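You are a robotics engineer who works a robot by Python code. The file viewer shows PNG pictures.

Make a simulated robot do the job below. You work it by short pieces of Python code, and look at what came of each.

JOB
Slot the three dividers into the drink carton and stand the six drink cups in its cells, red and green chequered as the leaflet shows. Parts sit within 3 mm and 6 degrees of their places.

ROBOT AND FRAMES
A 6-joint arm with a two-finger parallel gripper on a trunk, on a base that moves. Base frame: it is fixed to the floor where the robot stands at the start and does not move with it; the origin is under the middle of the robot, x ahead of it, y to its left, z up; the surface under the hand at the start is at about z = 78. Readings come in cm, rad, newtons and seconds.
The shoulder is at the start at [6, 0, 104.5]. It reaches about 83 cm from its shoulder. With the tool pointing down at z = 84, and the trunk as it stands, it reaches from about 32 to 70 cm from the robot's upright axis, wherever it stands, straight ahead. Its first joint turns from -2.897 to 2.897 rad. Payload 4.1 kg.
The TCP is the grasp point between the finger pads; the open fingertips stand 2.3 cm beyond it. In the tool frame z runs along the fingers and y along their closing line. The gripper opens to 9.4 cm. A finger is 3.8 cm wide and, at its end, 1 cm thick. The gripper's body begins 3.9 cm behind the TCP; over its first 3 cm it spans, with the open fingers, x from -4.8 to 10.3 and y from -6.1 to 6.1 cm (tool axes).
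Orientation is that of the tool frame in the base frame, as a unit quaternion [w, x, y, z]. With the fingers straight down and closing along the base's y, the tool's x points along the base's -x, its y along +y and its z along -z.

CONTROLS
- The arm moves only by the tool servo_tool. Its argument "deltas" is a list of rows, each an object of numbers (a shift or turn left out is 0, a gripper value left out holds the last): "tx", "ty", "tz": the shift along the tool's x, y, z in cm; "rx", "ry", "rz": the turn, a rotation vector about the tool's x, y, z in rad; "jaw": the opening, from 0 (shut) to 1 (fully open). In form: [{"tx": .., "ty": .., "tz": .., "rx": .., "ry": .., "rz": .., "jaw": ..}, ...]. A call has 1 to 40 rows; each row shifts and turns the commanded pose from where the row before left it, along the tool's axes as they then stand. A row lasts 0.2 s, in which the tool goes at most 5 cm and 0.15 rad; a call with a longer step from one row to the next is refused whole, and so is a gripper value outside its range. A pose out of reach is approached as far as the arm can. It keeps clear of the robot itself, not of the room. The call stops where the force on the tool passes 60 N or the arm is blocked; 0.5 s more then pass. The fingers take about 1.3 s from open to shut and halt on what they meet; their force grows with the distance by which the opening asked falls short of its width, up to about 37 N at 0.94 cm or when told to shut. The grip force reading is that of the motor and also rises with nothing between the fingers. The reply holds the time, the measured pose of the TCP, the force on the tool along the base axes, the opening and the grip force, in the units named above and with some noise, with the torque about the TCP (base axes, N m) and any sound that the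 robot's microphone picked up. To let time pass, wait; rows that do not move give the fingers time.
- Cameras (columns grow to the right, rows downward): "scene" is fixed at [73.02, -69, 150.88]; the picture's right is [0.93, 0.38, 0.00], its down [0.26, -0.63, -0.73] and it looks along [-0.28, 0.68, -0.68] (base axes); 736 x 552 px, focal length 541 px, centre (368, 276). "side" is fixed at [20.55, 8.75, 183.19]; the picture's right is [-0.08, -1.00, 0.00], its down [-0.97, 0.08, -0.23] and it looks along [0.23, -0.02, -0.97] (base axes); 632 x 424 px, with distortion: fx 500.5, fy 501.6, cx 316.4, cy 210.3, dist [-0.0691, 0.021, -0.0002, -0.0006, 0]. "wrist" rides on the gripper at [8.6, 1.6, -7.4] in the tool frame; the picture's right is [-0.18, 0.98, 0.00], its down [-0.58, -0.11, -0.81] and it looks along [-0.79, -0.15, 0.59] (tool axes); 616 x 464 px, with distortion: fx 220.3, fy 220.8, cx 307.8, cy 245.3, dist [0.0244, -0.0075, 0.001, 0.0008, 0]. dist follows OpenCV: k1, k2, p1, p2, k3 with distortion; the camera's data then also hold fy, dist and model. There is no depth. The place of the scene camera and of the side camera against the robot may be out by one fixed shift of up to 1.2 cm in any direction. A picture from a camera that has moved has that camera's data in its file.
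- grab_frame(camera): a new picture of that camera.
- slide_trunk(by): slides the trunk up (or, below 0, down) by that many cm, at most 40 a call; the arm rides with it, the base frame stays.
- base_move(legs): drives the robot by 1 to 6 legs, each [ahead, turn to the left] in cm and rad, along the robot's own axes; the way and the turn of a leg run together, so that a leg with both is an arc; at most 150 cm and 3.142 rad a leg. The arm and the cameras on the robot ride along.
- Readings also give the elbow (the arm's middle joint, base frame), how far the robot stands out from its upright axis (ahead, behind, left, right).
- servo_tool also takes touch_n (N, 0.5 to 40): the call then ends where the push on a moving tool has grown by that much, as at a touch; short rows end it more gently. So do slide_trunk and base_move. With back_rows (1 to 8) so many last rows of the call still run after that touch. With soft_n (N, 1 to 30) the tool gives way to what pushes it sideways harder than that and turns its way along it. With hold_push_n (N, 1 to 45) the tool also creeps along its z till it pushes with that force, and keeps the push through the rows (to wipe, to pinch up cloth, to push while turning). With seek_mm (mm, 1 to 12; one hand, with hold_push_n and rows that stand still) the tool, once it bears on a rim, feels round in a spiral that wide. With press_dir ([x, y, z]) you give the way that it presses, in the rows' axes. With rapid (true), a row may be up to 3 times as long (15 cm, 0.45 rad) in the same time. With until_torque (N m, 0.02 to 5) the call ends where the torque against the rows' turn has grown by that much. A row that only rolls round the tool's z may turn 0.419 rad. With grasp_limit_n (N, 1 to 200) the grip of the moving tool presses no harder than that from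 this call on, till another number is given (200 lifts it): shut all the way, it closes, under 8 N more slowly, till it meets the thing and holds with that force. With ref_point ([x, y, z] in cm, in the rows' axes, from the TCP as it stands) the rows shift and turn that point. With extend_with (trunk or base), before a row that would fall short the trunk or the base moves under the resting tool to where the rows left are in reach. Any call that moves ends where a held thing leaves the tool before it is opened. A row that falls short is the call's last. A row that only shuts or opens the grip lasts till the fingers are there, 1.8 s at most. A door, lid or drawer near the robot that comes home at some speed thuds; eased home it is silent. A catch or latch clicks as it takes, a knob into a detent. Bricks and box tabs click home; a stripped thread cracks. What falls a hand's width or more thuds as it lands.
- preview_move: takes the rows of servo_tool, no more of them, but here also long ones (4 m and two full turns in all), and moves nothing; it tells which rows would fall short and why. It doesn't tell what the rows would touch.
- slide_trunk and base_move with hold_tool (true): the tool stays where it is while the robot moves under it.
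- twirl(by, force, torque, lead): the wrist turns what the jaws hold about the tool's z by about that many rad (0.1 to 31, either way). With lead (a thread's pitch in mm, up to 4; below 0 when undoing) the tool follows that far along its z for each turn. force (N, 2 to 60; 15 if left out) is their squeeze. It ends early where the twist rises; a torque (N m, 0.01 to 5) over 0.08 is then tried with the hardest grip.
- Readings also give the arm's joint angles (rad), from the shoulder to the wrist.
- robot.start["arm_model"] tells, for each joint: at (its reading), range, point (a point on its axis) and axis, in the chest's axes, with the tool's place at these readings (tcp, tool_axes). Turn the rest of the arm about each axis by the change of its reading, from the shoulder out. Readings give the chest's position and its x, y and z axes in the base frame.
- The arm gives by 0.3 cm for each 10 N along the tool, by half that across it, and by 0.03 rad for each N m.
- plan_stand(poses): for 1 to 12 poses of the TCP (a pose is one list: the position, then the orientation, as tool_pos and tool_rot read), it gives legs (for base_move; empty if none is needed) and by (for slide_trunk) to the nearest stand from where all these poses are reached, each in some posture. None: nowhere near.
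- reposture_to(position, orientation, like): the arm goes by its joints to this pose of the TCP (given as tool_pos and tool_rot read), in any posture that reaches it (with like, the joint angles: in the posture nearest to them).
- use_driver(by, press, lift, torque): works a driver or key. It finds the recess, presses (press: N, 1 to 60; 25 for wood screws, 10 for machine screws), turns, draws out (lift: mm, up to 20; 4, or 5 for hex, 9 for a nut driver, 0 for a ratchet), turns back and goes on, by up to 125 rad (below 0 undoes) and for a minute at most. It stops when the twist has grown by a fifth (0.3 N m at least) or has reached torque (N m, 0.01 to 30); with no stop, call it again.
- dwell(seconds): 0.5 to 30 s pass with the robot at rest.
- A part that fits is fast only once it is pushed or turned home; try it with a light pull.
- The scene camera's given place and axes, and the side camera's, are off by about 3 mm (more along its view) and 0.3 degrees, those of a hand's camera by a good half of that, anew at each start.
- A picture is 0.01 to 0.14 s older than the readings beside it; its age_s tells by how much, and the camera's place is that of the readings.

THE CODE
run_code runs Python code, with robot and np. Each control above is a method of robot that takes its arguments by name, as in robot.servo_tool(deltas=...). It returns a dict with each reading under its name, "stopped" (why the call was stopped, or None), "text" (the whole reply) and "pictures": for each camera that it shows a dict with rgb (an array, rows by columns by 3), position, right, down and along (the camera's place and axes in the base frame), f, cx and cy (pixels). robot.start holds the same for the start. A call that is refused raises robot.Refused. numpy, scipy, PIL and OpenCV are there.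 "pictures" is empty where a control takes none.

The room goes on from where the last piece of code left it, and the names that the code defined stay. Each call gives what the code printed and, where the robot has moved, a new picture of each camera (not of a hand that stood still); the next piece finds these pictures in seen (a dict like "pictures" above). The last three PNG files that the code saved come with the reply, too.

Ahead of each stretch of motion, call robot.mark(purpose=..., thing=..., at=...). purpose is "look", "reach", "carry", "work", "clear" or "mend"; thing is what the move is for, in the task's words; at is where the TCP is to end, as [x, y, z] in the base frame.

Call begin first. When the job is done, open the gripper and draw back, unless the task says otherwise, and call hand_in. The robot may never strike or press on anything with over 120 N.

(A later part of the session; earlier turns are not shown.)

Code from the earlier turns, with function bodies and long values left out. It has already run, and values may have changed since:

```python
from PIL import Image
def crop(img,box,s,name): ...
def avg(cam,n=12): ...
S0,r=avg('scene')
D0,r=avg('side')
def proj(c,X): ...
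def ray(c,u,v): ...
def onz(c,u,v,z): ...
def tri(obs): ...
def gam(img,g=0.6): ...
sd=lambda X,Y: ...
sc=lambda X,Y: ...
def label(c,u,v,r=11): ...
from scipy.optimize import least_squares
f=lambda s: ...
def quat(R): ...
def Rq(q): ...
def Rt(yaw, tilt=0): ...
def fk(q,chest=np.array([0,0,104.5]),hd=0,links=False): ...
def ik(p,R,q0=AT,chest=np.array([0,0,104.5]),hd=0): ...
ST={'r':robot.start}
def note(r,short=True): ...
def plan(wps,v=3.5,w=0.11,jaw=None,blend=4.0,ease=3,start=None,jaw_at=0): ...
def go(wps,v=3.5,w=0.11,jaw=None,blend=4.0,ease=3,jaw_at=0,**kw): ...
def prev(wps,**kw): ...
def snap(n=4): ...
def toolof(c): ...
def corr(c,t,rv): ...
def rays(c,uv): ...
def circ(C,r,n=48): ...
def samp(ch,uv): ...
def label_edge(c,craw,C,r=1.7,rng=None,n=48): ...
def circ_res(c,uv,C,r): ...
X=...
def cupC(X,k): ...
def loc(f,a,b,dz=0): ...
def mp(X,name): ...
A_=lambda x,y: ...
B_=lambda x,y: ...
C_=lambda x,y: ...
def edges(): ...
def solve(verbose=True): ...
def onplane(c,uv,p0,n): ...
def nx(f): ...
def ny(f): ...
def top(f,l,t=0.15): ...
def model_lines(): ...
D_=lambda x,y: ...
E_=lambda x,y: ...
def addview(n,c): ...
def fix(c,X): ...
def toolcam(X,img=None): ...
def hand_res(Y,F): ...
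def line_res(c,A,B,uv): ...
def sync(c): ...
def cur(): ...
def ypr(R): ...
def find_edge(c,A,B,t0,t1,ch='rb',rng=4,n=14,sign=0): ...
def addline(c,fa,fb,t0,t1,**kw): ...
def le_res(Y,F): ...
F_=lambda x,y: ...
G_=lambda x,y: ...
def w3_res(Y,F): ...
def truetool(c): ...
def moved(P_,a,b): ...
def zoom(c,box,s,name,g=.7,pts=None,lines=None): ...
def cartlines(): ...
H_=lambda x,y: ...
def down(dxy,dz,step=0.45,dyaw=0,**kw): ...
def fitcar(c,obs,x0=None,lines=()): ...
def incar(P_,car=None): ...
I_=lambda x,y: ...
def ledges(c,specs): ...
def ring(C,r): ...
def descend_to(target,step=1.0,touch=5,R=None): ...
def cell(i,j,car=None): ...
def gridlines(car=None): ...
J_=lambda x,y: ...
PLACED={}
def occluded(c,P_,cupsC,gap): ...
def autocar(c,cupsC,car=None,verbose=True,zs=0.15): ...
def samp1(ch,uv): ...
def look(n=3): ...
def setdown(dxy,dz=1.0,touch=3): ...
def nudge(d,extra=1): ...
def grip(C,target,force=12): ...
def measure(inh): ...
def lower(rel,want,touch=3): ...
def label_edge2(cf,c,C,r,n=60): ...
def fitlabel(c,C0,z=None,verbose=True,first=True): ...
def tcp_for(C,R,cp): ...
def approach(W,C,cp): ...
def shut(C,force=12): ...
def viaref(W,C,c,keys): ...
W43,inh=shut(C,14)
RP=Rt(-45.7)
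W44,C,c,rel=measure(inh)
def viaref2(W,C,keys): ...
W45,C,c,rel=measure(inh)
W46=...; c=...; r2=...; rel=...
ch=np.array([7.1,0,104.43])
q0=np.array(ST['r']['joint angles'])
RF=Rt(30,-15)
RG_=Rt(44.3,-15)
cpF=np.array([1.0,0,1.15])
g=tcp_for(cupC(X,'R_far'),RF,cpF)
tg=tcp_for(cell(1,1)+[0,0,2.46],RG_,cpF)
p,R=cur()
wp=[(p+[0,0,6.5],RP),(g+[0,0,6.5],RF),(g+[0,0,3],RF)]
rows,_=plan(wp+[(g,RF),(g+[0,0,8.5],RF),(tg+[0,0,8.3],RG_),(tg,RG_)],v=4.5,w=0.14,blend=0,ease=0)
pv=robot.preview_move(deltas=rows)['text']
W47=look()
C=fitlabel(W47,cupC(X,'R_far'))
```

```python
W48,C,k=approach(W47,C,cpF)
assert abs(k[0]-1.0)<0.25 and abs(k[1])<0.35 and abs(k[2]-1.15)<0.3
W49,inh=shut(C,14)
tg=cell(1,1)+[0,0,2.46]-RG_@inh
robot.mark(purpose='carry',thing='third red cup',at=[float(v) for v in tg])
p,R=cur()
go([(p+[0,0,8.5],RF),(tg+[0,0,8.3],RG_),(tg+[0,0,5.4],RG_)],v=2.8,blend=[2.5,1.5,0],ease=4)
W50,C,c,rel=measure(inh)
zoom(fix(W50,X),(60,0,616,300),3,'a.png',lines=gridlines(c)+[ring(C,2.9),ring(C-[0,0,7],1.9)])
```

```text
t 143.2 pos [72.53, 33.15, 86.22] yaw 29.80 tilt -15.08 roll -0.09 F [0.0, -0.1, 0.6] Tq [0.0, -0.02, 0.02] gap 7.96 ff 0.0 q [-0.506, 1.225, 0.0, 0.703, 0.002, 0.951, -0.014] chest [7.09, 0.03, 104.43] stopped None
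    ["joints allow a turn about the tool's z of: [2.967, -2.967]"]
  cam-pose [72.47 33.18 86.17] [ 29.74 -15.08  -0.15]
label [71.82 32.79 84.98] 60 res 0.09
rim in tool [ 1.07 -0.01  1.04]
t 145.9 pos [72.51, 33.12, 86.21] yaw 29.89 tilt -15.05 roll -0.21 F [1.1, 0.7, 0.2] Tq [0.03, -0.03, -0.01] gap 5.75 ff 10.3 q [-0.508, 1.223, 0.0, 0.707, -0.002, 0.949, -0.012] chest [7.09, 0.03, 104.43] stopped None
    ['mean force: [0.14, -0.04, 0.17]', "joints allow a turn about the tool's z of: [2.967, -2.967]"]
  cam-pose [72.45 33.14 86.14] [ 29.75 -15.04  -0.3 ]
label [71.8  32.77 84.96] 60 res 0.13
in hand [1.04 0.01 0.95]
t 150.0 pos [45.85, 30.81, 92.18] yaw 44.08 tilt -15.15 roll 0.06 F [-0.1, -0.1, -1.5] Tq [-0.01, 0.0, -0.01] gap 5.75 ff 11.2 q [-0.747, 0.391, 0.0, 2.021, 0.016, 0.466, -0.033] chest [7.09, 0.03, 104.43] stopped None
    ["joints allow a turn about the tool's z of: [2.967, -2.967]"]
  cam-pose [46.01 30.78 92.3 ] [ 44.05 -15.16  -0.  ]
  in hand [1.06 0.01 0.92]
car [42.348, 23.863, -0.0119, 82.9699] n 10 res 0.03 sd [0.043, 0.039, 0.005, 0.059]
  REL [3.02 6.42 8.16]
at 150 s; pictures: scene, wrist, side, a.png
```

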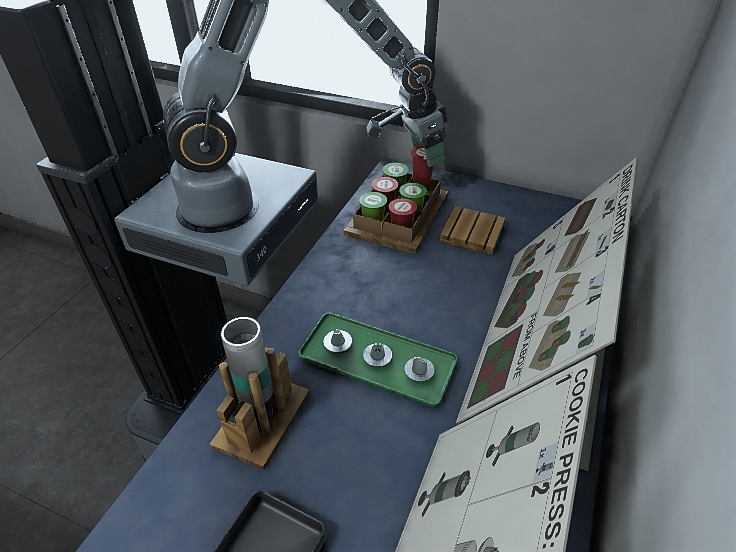

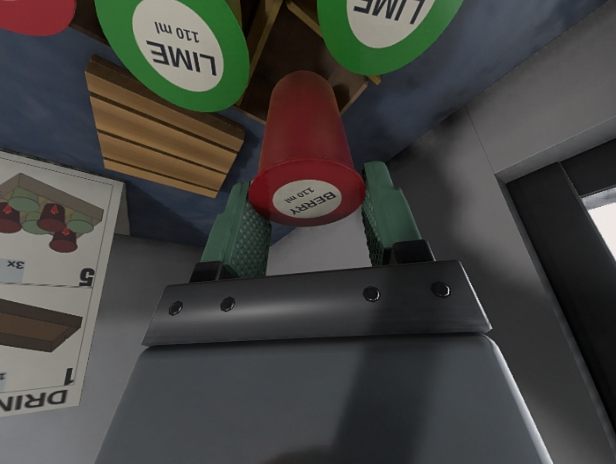

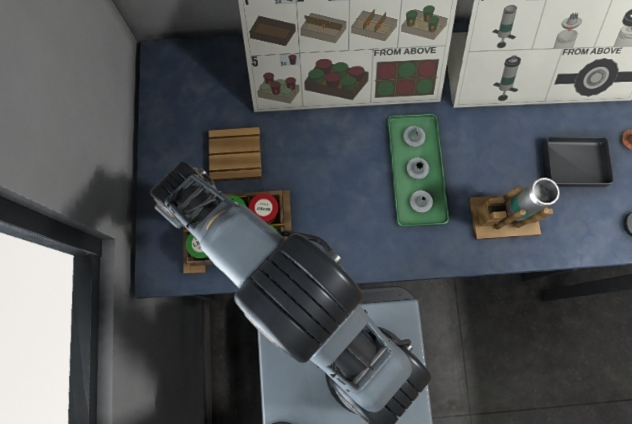

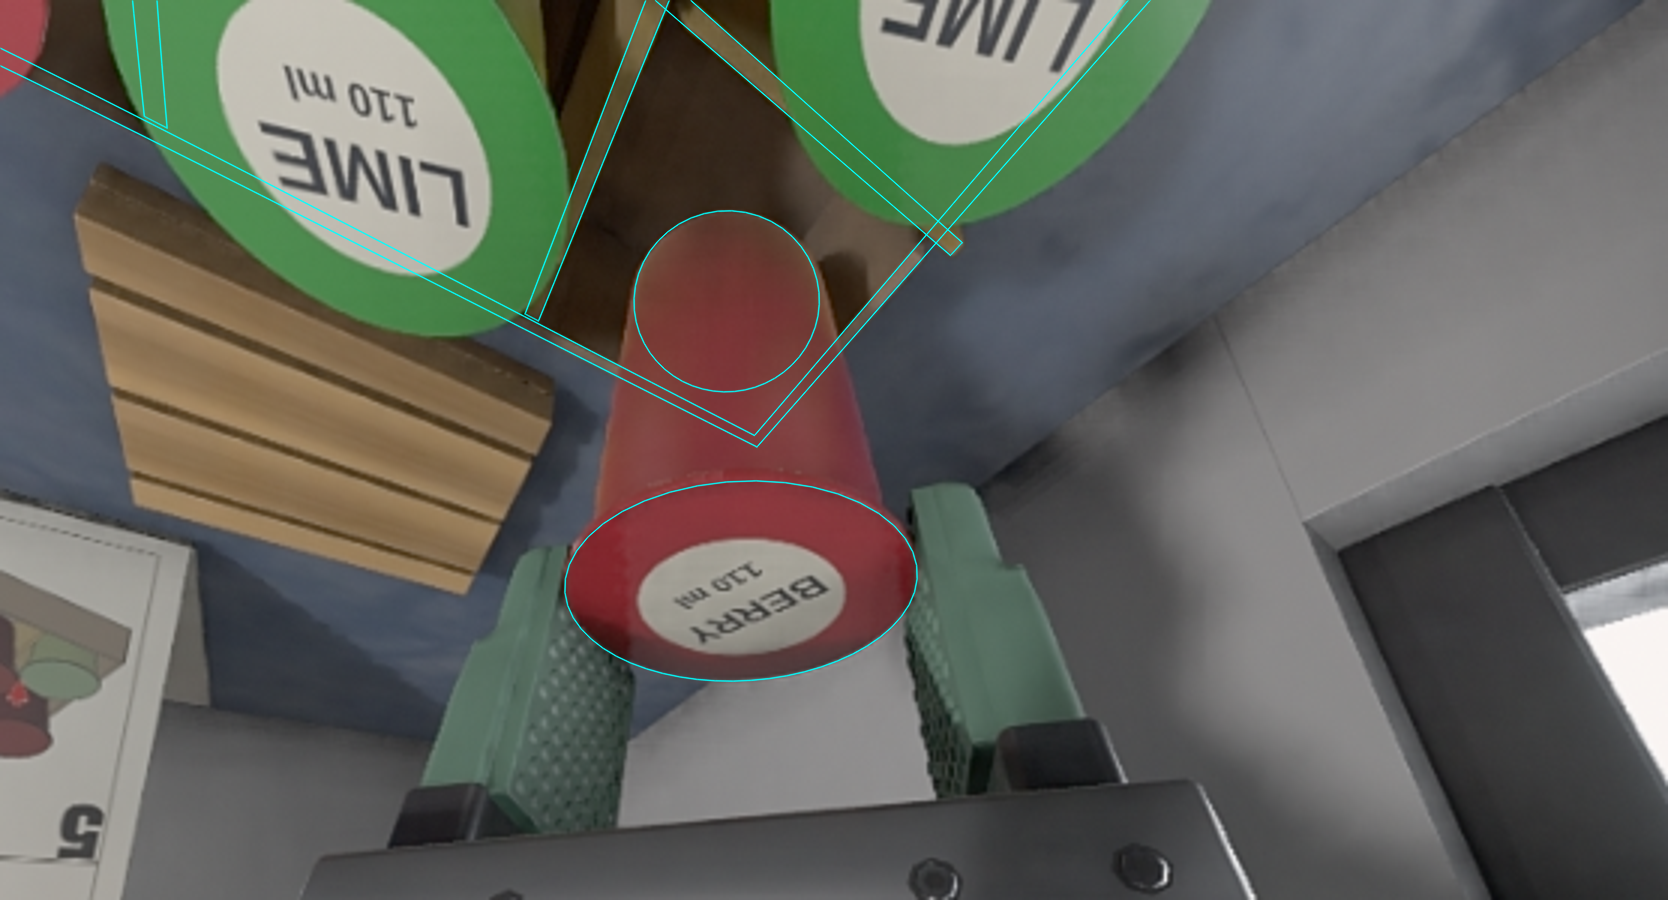

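```python
r2=viaref2(W50,C,['g2','g1'])
assert np.linalg.norm(r2-rel)<0.25
lower((rel+r2)/2,[3.18,6.41])
W51,C,c,rel=measure(inh); r2=viaref2(W51,C,['g2','g1'])
zoom(fix(W51,X),(0,0,616,300),3,'a.png',lines=[ring(C,2.9)]+[ring(P_,1.74) for P_ in PLACED.values()])
```

```text
via ['g2', 'g1'] [3.11 6.44 8.13] off [-0.06 -0.11  0.08] [50, 27] res 0.19
t 153.6 pos [46.38, 30.71, 86.56] yaw 44.08 tilt -15.00 roll 0.00 F [0.6, -0.1, 1.5] Tq [-0.06, 0.0, 0.0] gap 5.75 ff 11.4 q [-0.744, 0.531, 0.0, 2.023, 0.021, 0.325, -0.045] chest [7.08, 0.03, 104.43] stopped stopped in row 11: the force on the tool changed by as much as was asked; the commanded pose now lies on the row's line, as far along as the tool got
    ["joints allow a turn about the tool's z of: [2.967, -2.967]", "stopped in row 11: the force on the tool changed by as much as was asked; the commanded pose now lies on the row's line, as far along as the tool got"]
  cam-pose [46.33 30.68 86.48] [ 44.06 -15.06  -0.  ]
  in hand [1.05 0.01 0.93]
car [42.3144, 23.9501, -0.012, 82.9199] n 2 res 0.0 sd [0.049, 0.5, 0.005, 0.075]
  REL [3.38 6.24 2.38]
  via ['g2', 'g1'] [3.42 6.43 2.44] off [-0.05 -0.2  -0.06] [60, 56] res 0.19
at 154 s; pictures: scene, wrist, side, a.png
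```

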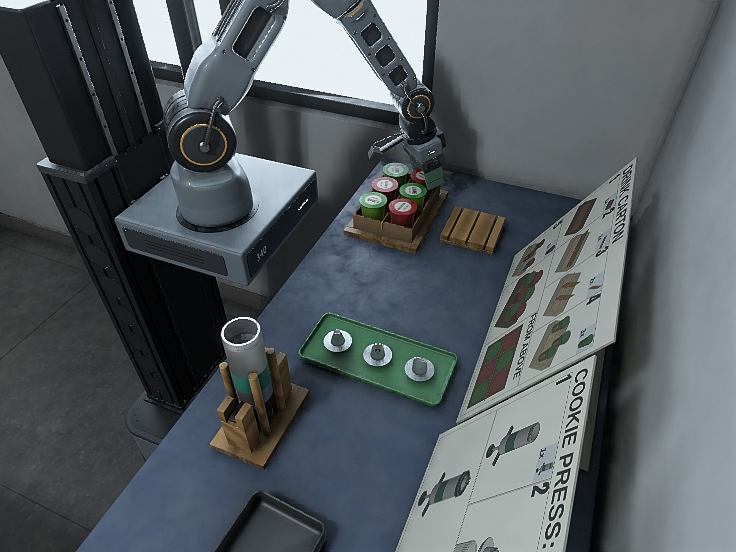

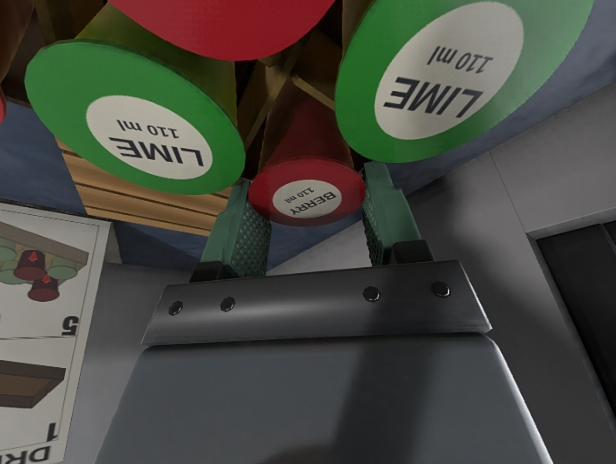

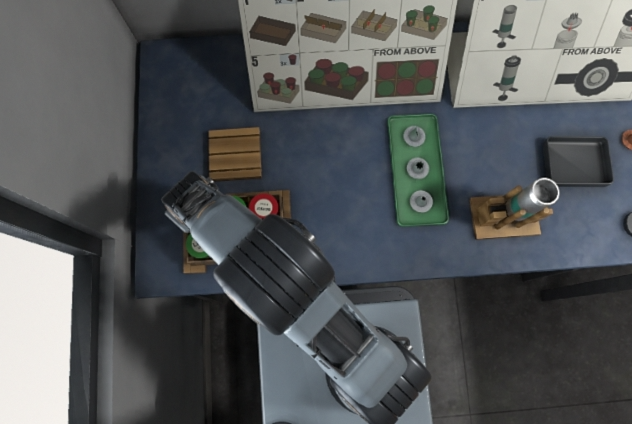

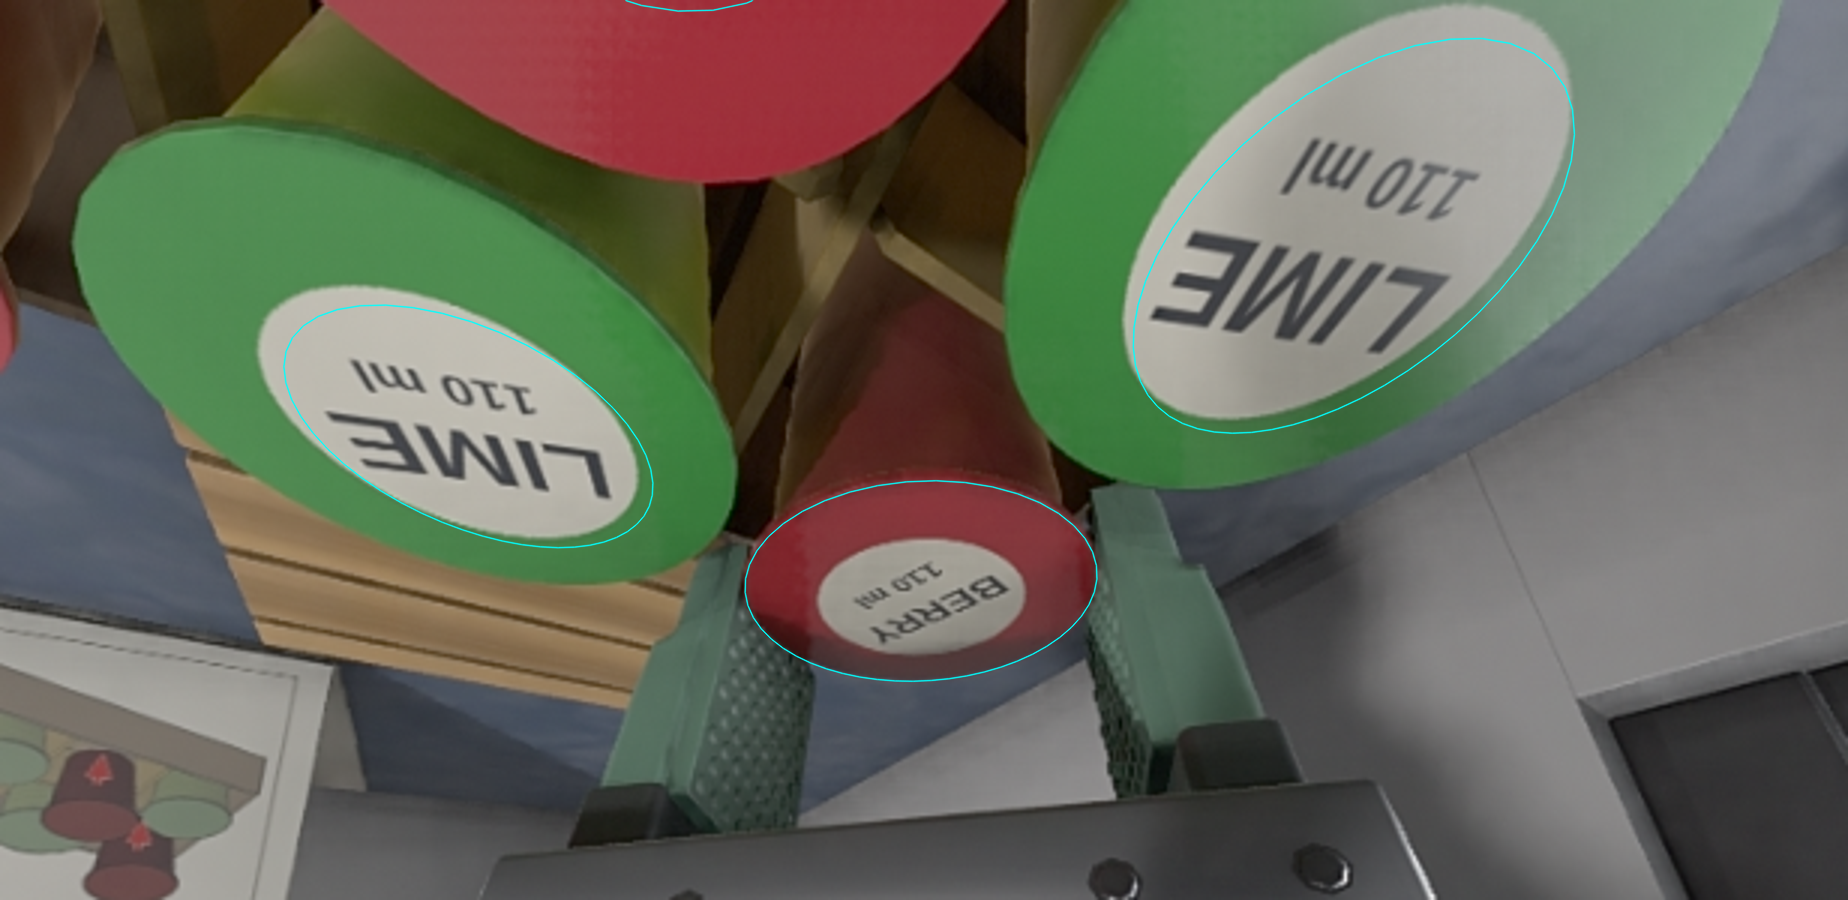

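```python
nudge([-0.15,0.0,0.04],extra=0)
W52,C,c,rel=measure(inh); r2=viaref2(W52,C,['g2','g1'])
if np.hypot(r2[0]-3.19,r2[1]-6.41)<0.13:
    robot.mark(purpose='clear',thing='third red cup',at=[46.1,30.7,93])
    note(robot.servo_tool(deltas=[{'jaw':0.78}]))
    W52,C,c,rel=measure(inh); r2=viaref2(W52,C,['g2','g1']); PLACED['r3']=loc(X['car'],*r2)
```

```text
t 154.1 pos [46.02, 30.74, 86.53] yaw 44.09 tilt -15.04 roll 0.11 F [-1.3, -0.5, -1.0] Tq [0.03, -0.02, 0.0] gap 5.75 ff 11.2 q [-0.747, 0.525, 0.0, 2.03, 0.021, 0.323, -0.04] chest [7.07, 0.03, 104.43] stopped None
    ["joints allow a turn about the tool's z of: [2.967, -2.967]"]
  cam-pose [46.06 30.87 86.63] [ 44.03 -15.22   0.04]
  in hand [1.06 0.01 0.92]
car [42.3447, 23.9497, -0.012, 82.9203] n 1 res 0.0 sd [0.054, 0.5, 0.005, 0.075]
  REL [3.07 6.43 2.54]
  via ['g2', 'g1'] [3.15 6.43 2.51] off [-0.06 -0.01  0.03] [60, 60] res 0.17
t 154.8 pos [46.03, 30.76, 86.52] yaw 44.09 tilt -15.04 roll 0.11 F [-0.1, 0.6, -0.3] Tq [0.0, 0.04, 0.04] gap 7.33 ff 0.1 q [-0.747, 0.525, 0.0, 2.03, 0.021, 0.323, -0.038] chest [7.09, 0.03, 104.43] stopped None
    ['mean force: [0.06, -0.23, -0.39]', "joints allow a turn about the tool's z of: [2.967, -2.967]"]
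  cam-pose [46.07 30.9  86.62] [ 44.04 -15.22   0.04]
  in hand [1.06 0.04 0.95]
car [42.3503, 23.9496, -0.012, 82.9204] n 1 res 0.0 sd [0.053, 0.5, 0.005, 0.075]
  REL [3.06 6.47 2.5 ]
  via ['g2', 'g1'] [3.15 6.48 2.46] off [-0.06 -0.    0.03] [60, 60] res 0.18
at 155 s; pictures: scene, wrist, side
```

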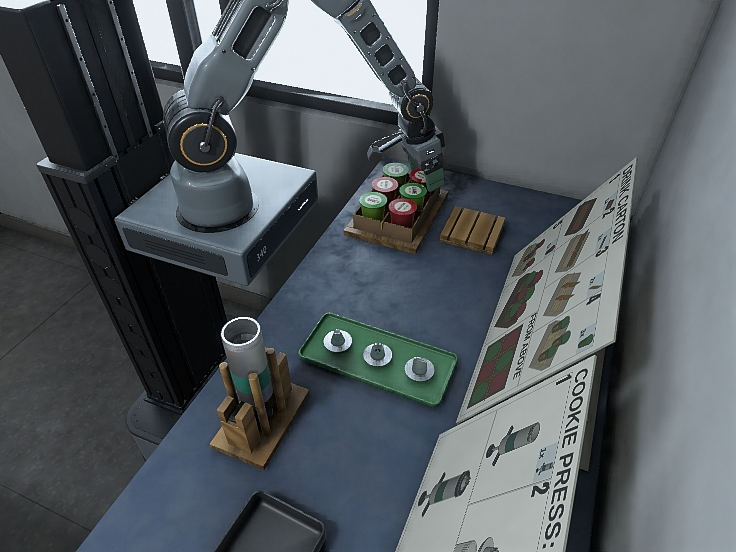

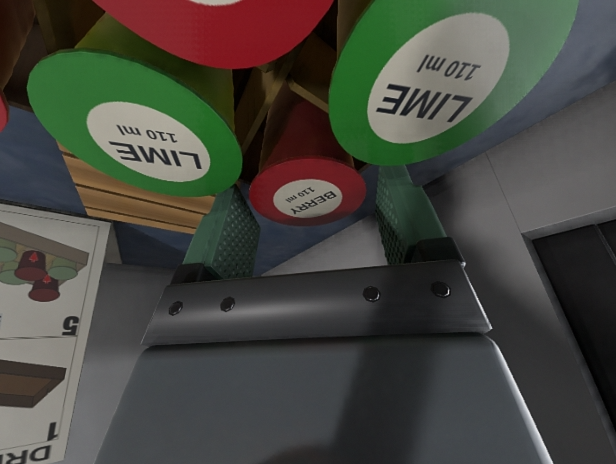

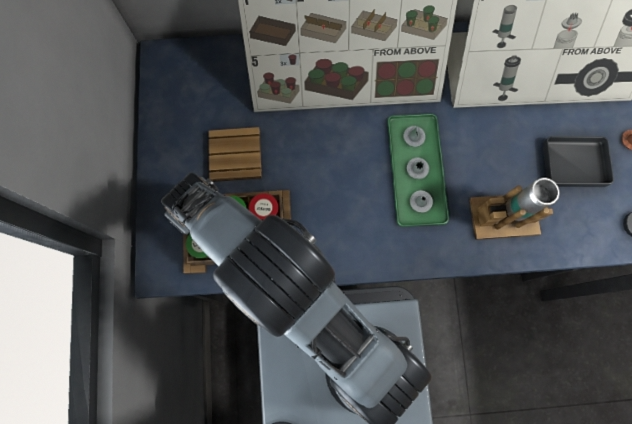

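```python
robot.mark(purpose='clear',thing='drink carton',at=[47,-3,104])
p,R=cur()
go([(p+[0,0,9],RG_),([47,-3,104],Rt(20))],v=3.4,blend=[3,0],jaw=1.0,jaw_at=5)
S5,_=avg('scene',10);D5,_=avg('side',10)
cD=autocar(D5,list(PLACED.values()),zs=0.02)
nom={'g1':(-1,1),'r1':(-1,0),'g3':(-1,-1),'r3':(1,1),'g2':(1,0),'r2':(1,-1)}
for k,(i,j) in nom.items():
    a=fitlabel(D5,PLACED[k],z=85.38,verbose=False); b=fitlabel(S5,PLACED[k],z=85.38,verbose=False)
    ua=proj(fix(D5,X),a)[0];ub=proj(fix(S5,X),b)[0]; t3,_=tri([(fix(D5,X),*ua),(fix(S5,X),*ub)])
    n_=np.array([3.18*i,6.4*j])
    print(k,'mm off: side',np.round(10*(incar(a,cD)[:2]-n_),1),'scene',np.round(10*(incar(b)[:2]-n_),1),'wrist',np.round(10*(incar(PLACED[k])[:2]-n_),1),'lid z',round(t3[2],2))
zoom(fix(D5,X),(175,180,305,280),10,'b.png')
zoom(fix(S5,X),(335,150,475,260),9,'c.png',g=.6)
df=np.abs(D5['fl']-D0['fl']).mean(2); ds=np.abs(S5['fl']-S0['fl']).mean(2)
Image.fromarray(np.clip(np.vstack([np.pad(df,((0,0),(0,104))),ds])*4,0,255).astype(np.uint8)).save('a.png')
```

```text
t 158.4 pos [47.09, -2.99, 104.15] yaw 20.28 tilt 0.09 roll 0.13 F [-0.2, -0.3, 0.5] Tq [0.01, 0.04, 0.03] gap 9.39 ff 0.1 q [0.091, -0.009, 0.0, 2.11, 0.0, 1.042, -0.443] chest [7.09, 0.01, 104.43] stopped None
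    ["joints allow a turn about the tool's z of: [3.316, -2.443]"]
car [42.2295, 23.9044, -0.013, 82.9205] n 70 res 0.1 sd [0.016, 0.021, 0.002, 0.01]
g1 mm off: side [0.2 0.5] scene [-0.5 -0.3] wrist [ 0.2 -0.1] lid z 85.36
r1 mm off: side [-0.2 -0.3] scene [-1.5 -1. ] wrist [-0.5 -0.8] lid z 85.38
g3 mm off: side [-0.7 -0.2] scene [16.1 -6.2] wrist [-1.  -0.4] lid z 84.28
r3 mm off: side [-0.2  1.4] scene [-1.  1.] wrist [-0.3  0.8] lid z 85.38
g2 mm off: side [0.4 1.1] scene [-0.6  0.5] wrist [-0.   0.5] lid z 85.38
r2 mm off: side [0.7 1.3] scene [-0.4  0.7] wrist [0.4 0.9] lid z 85.37
at 158 s; pictures: scene, wrist, side, b.png, c.png, a.png
```

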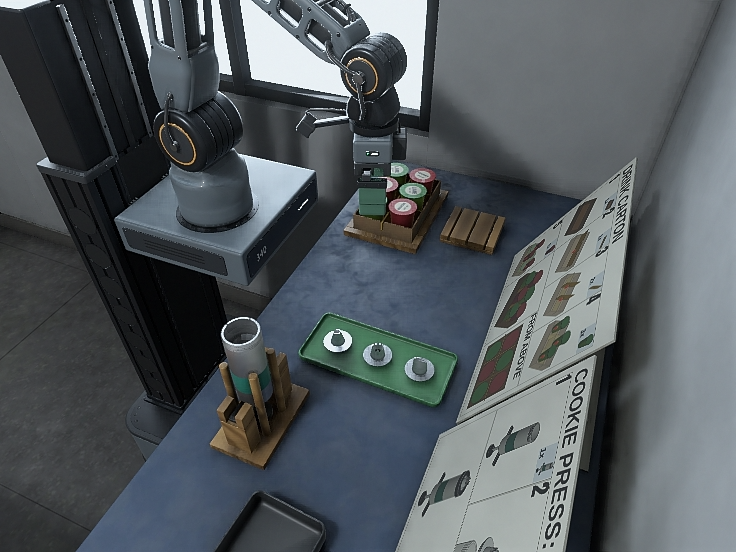

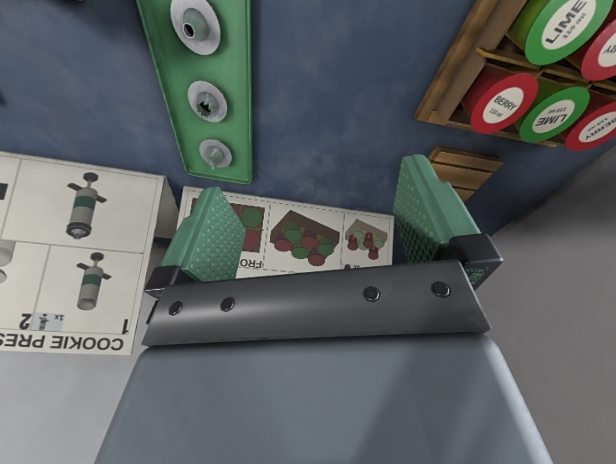

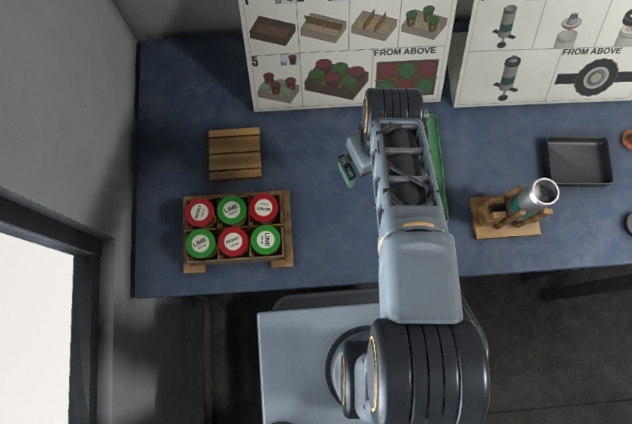

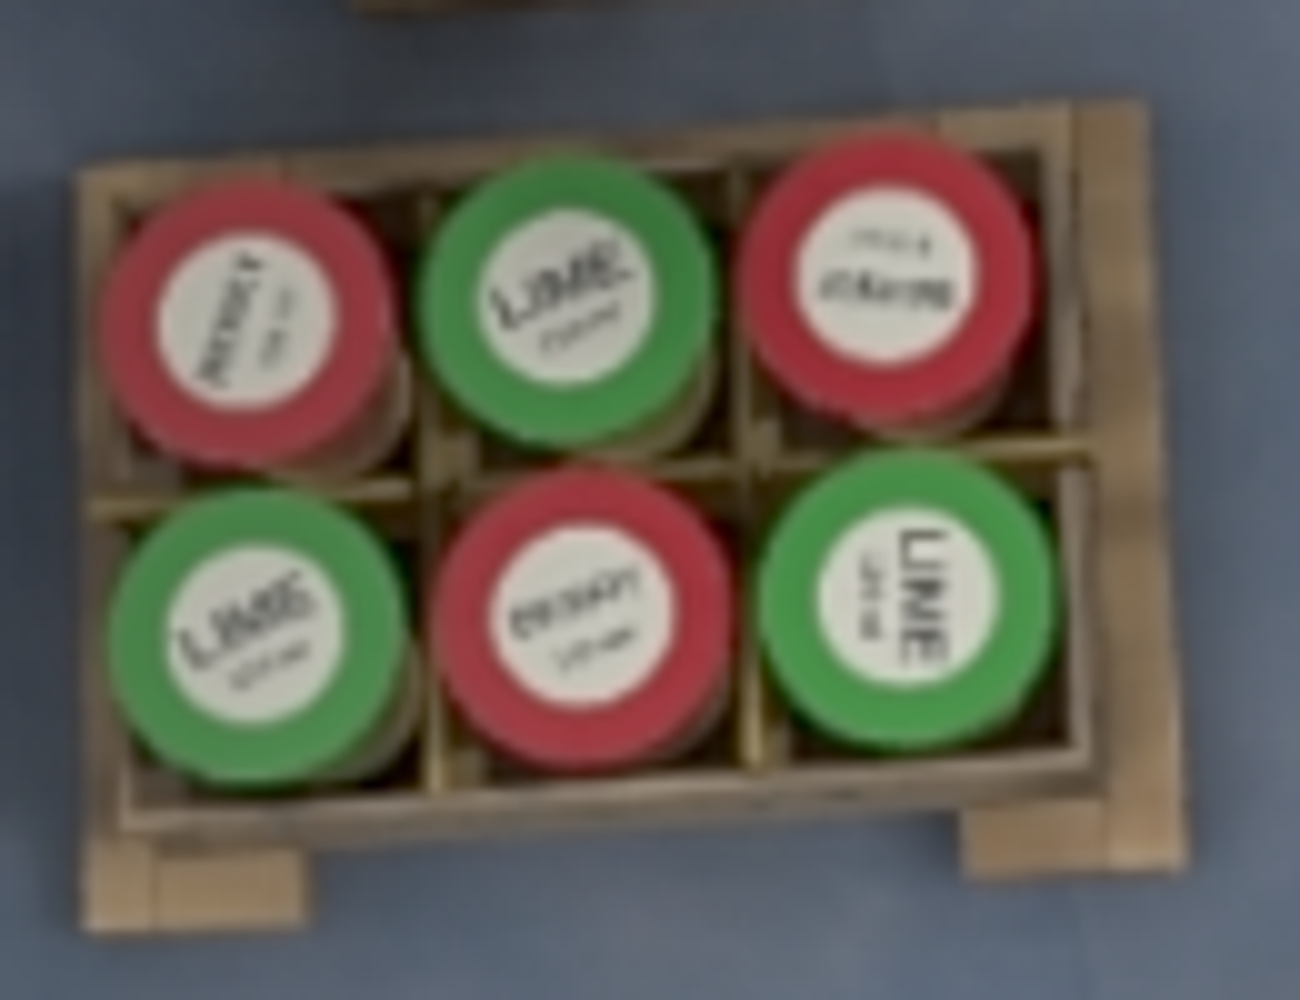

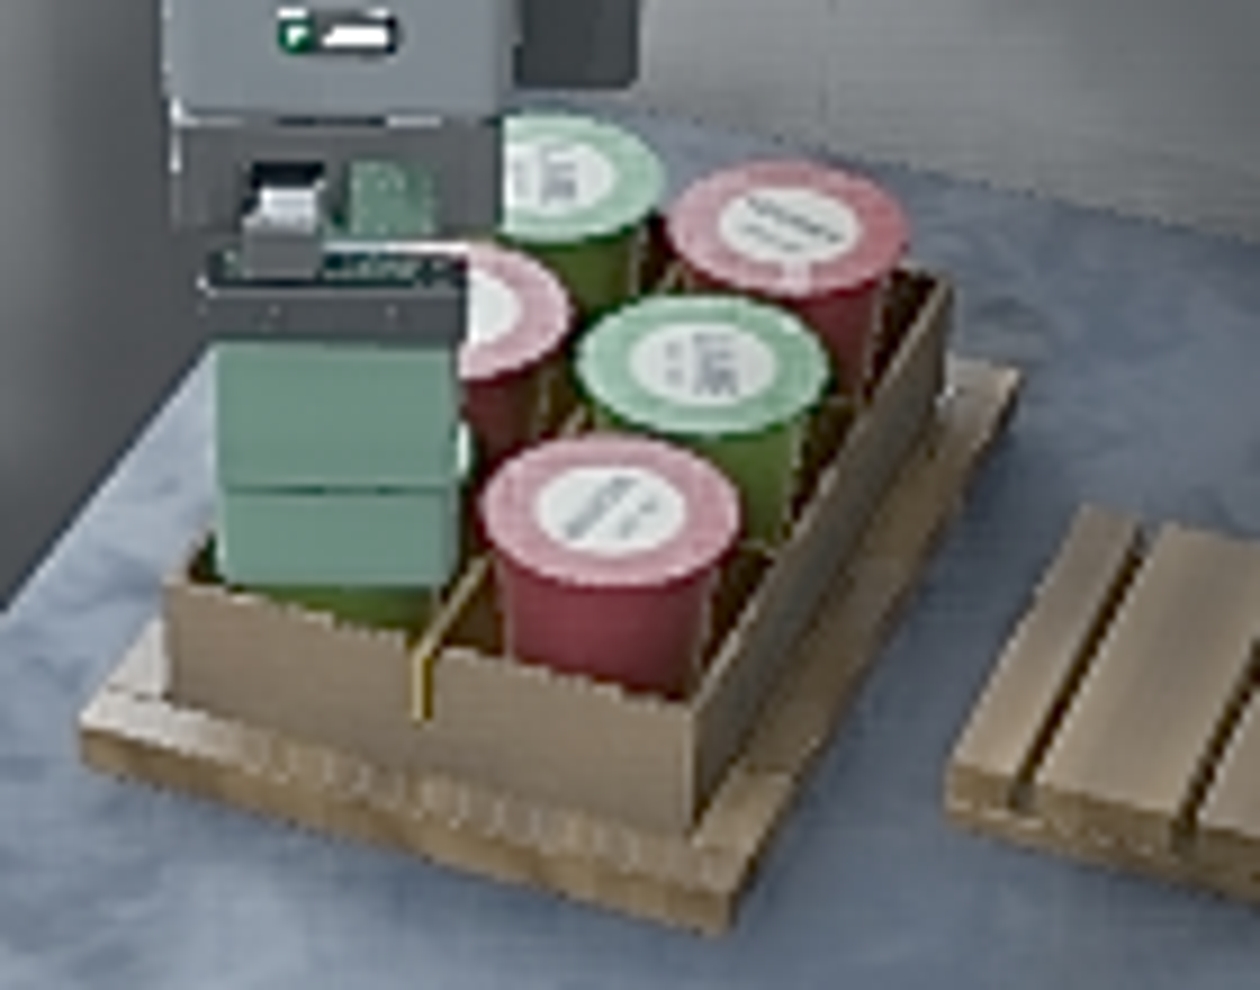

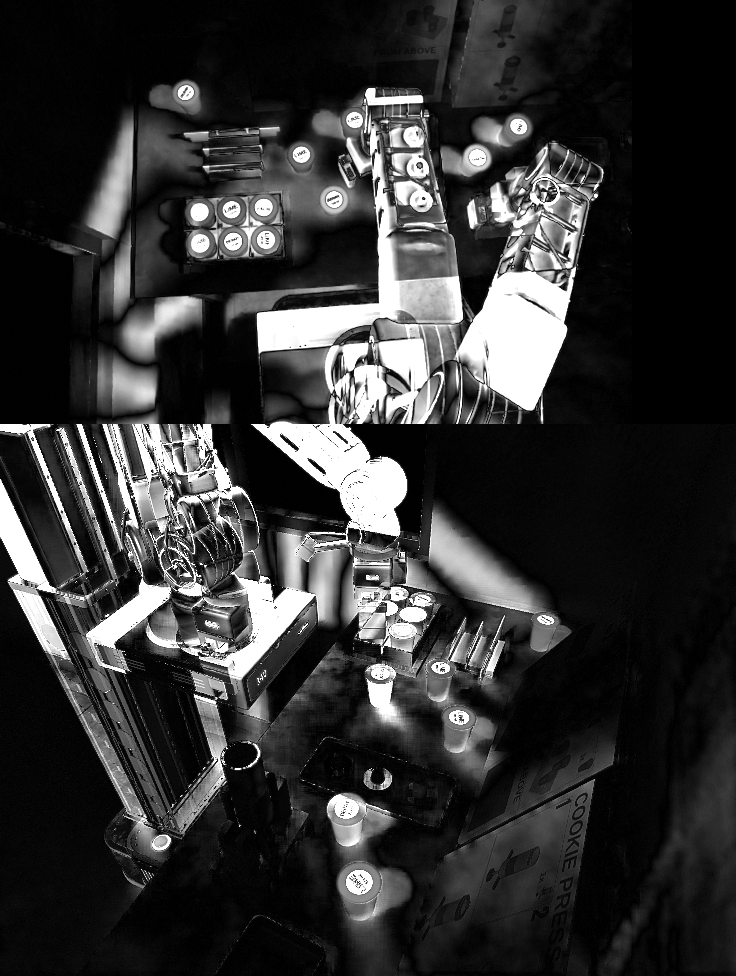

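Request:
hand_in()

```text
Handed in.
```

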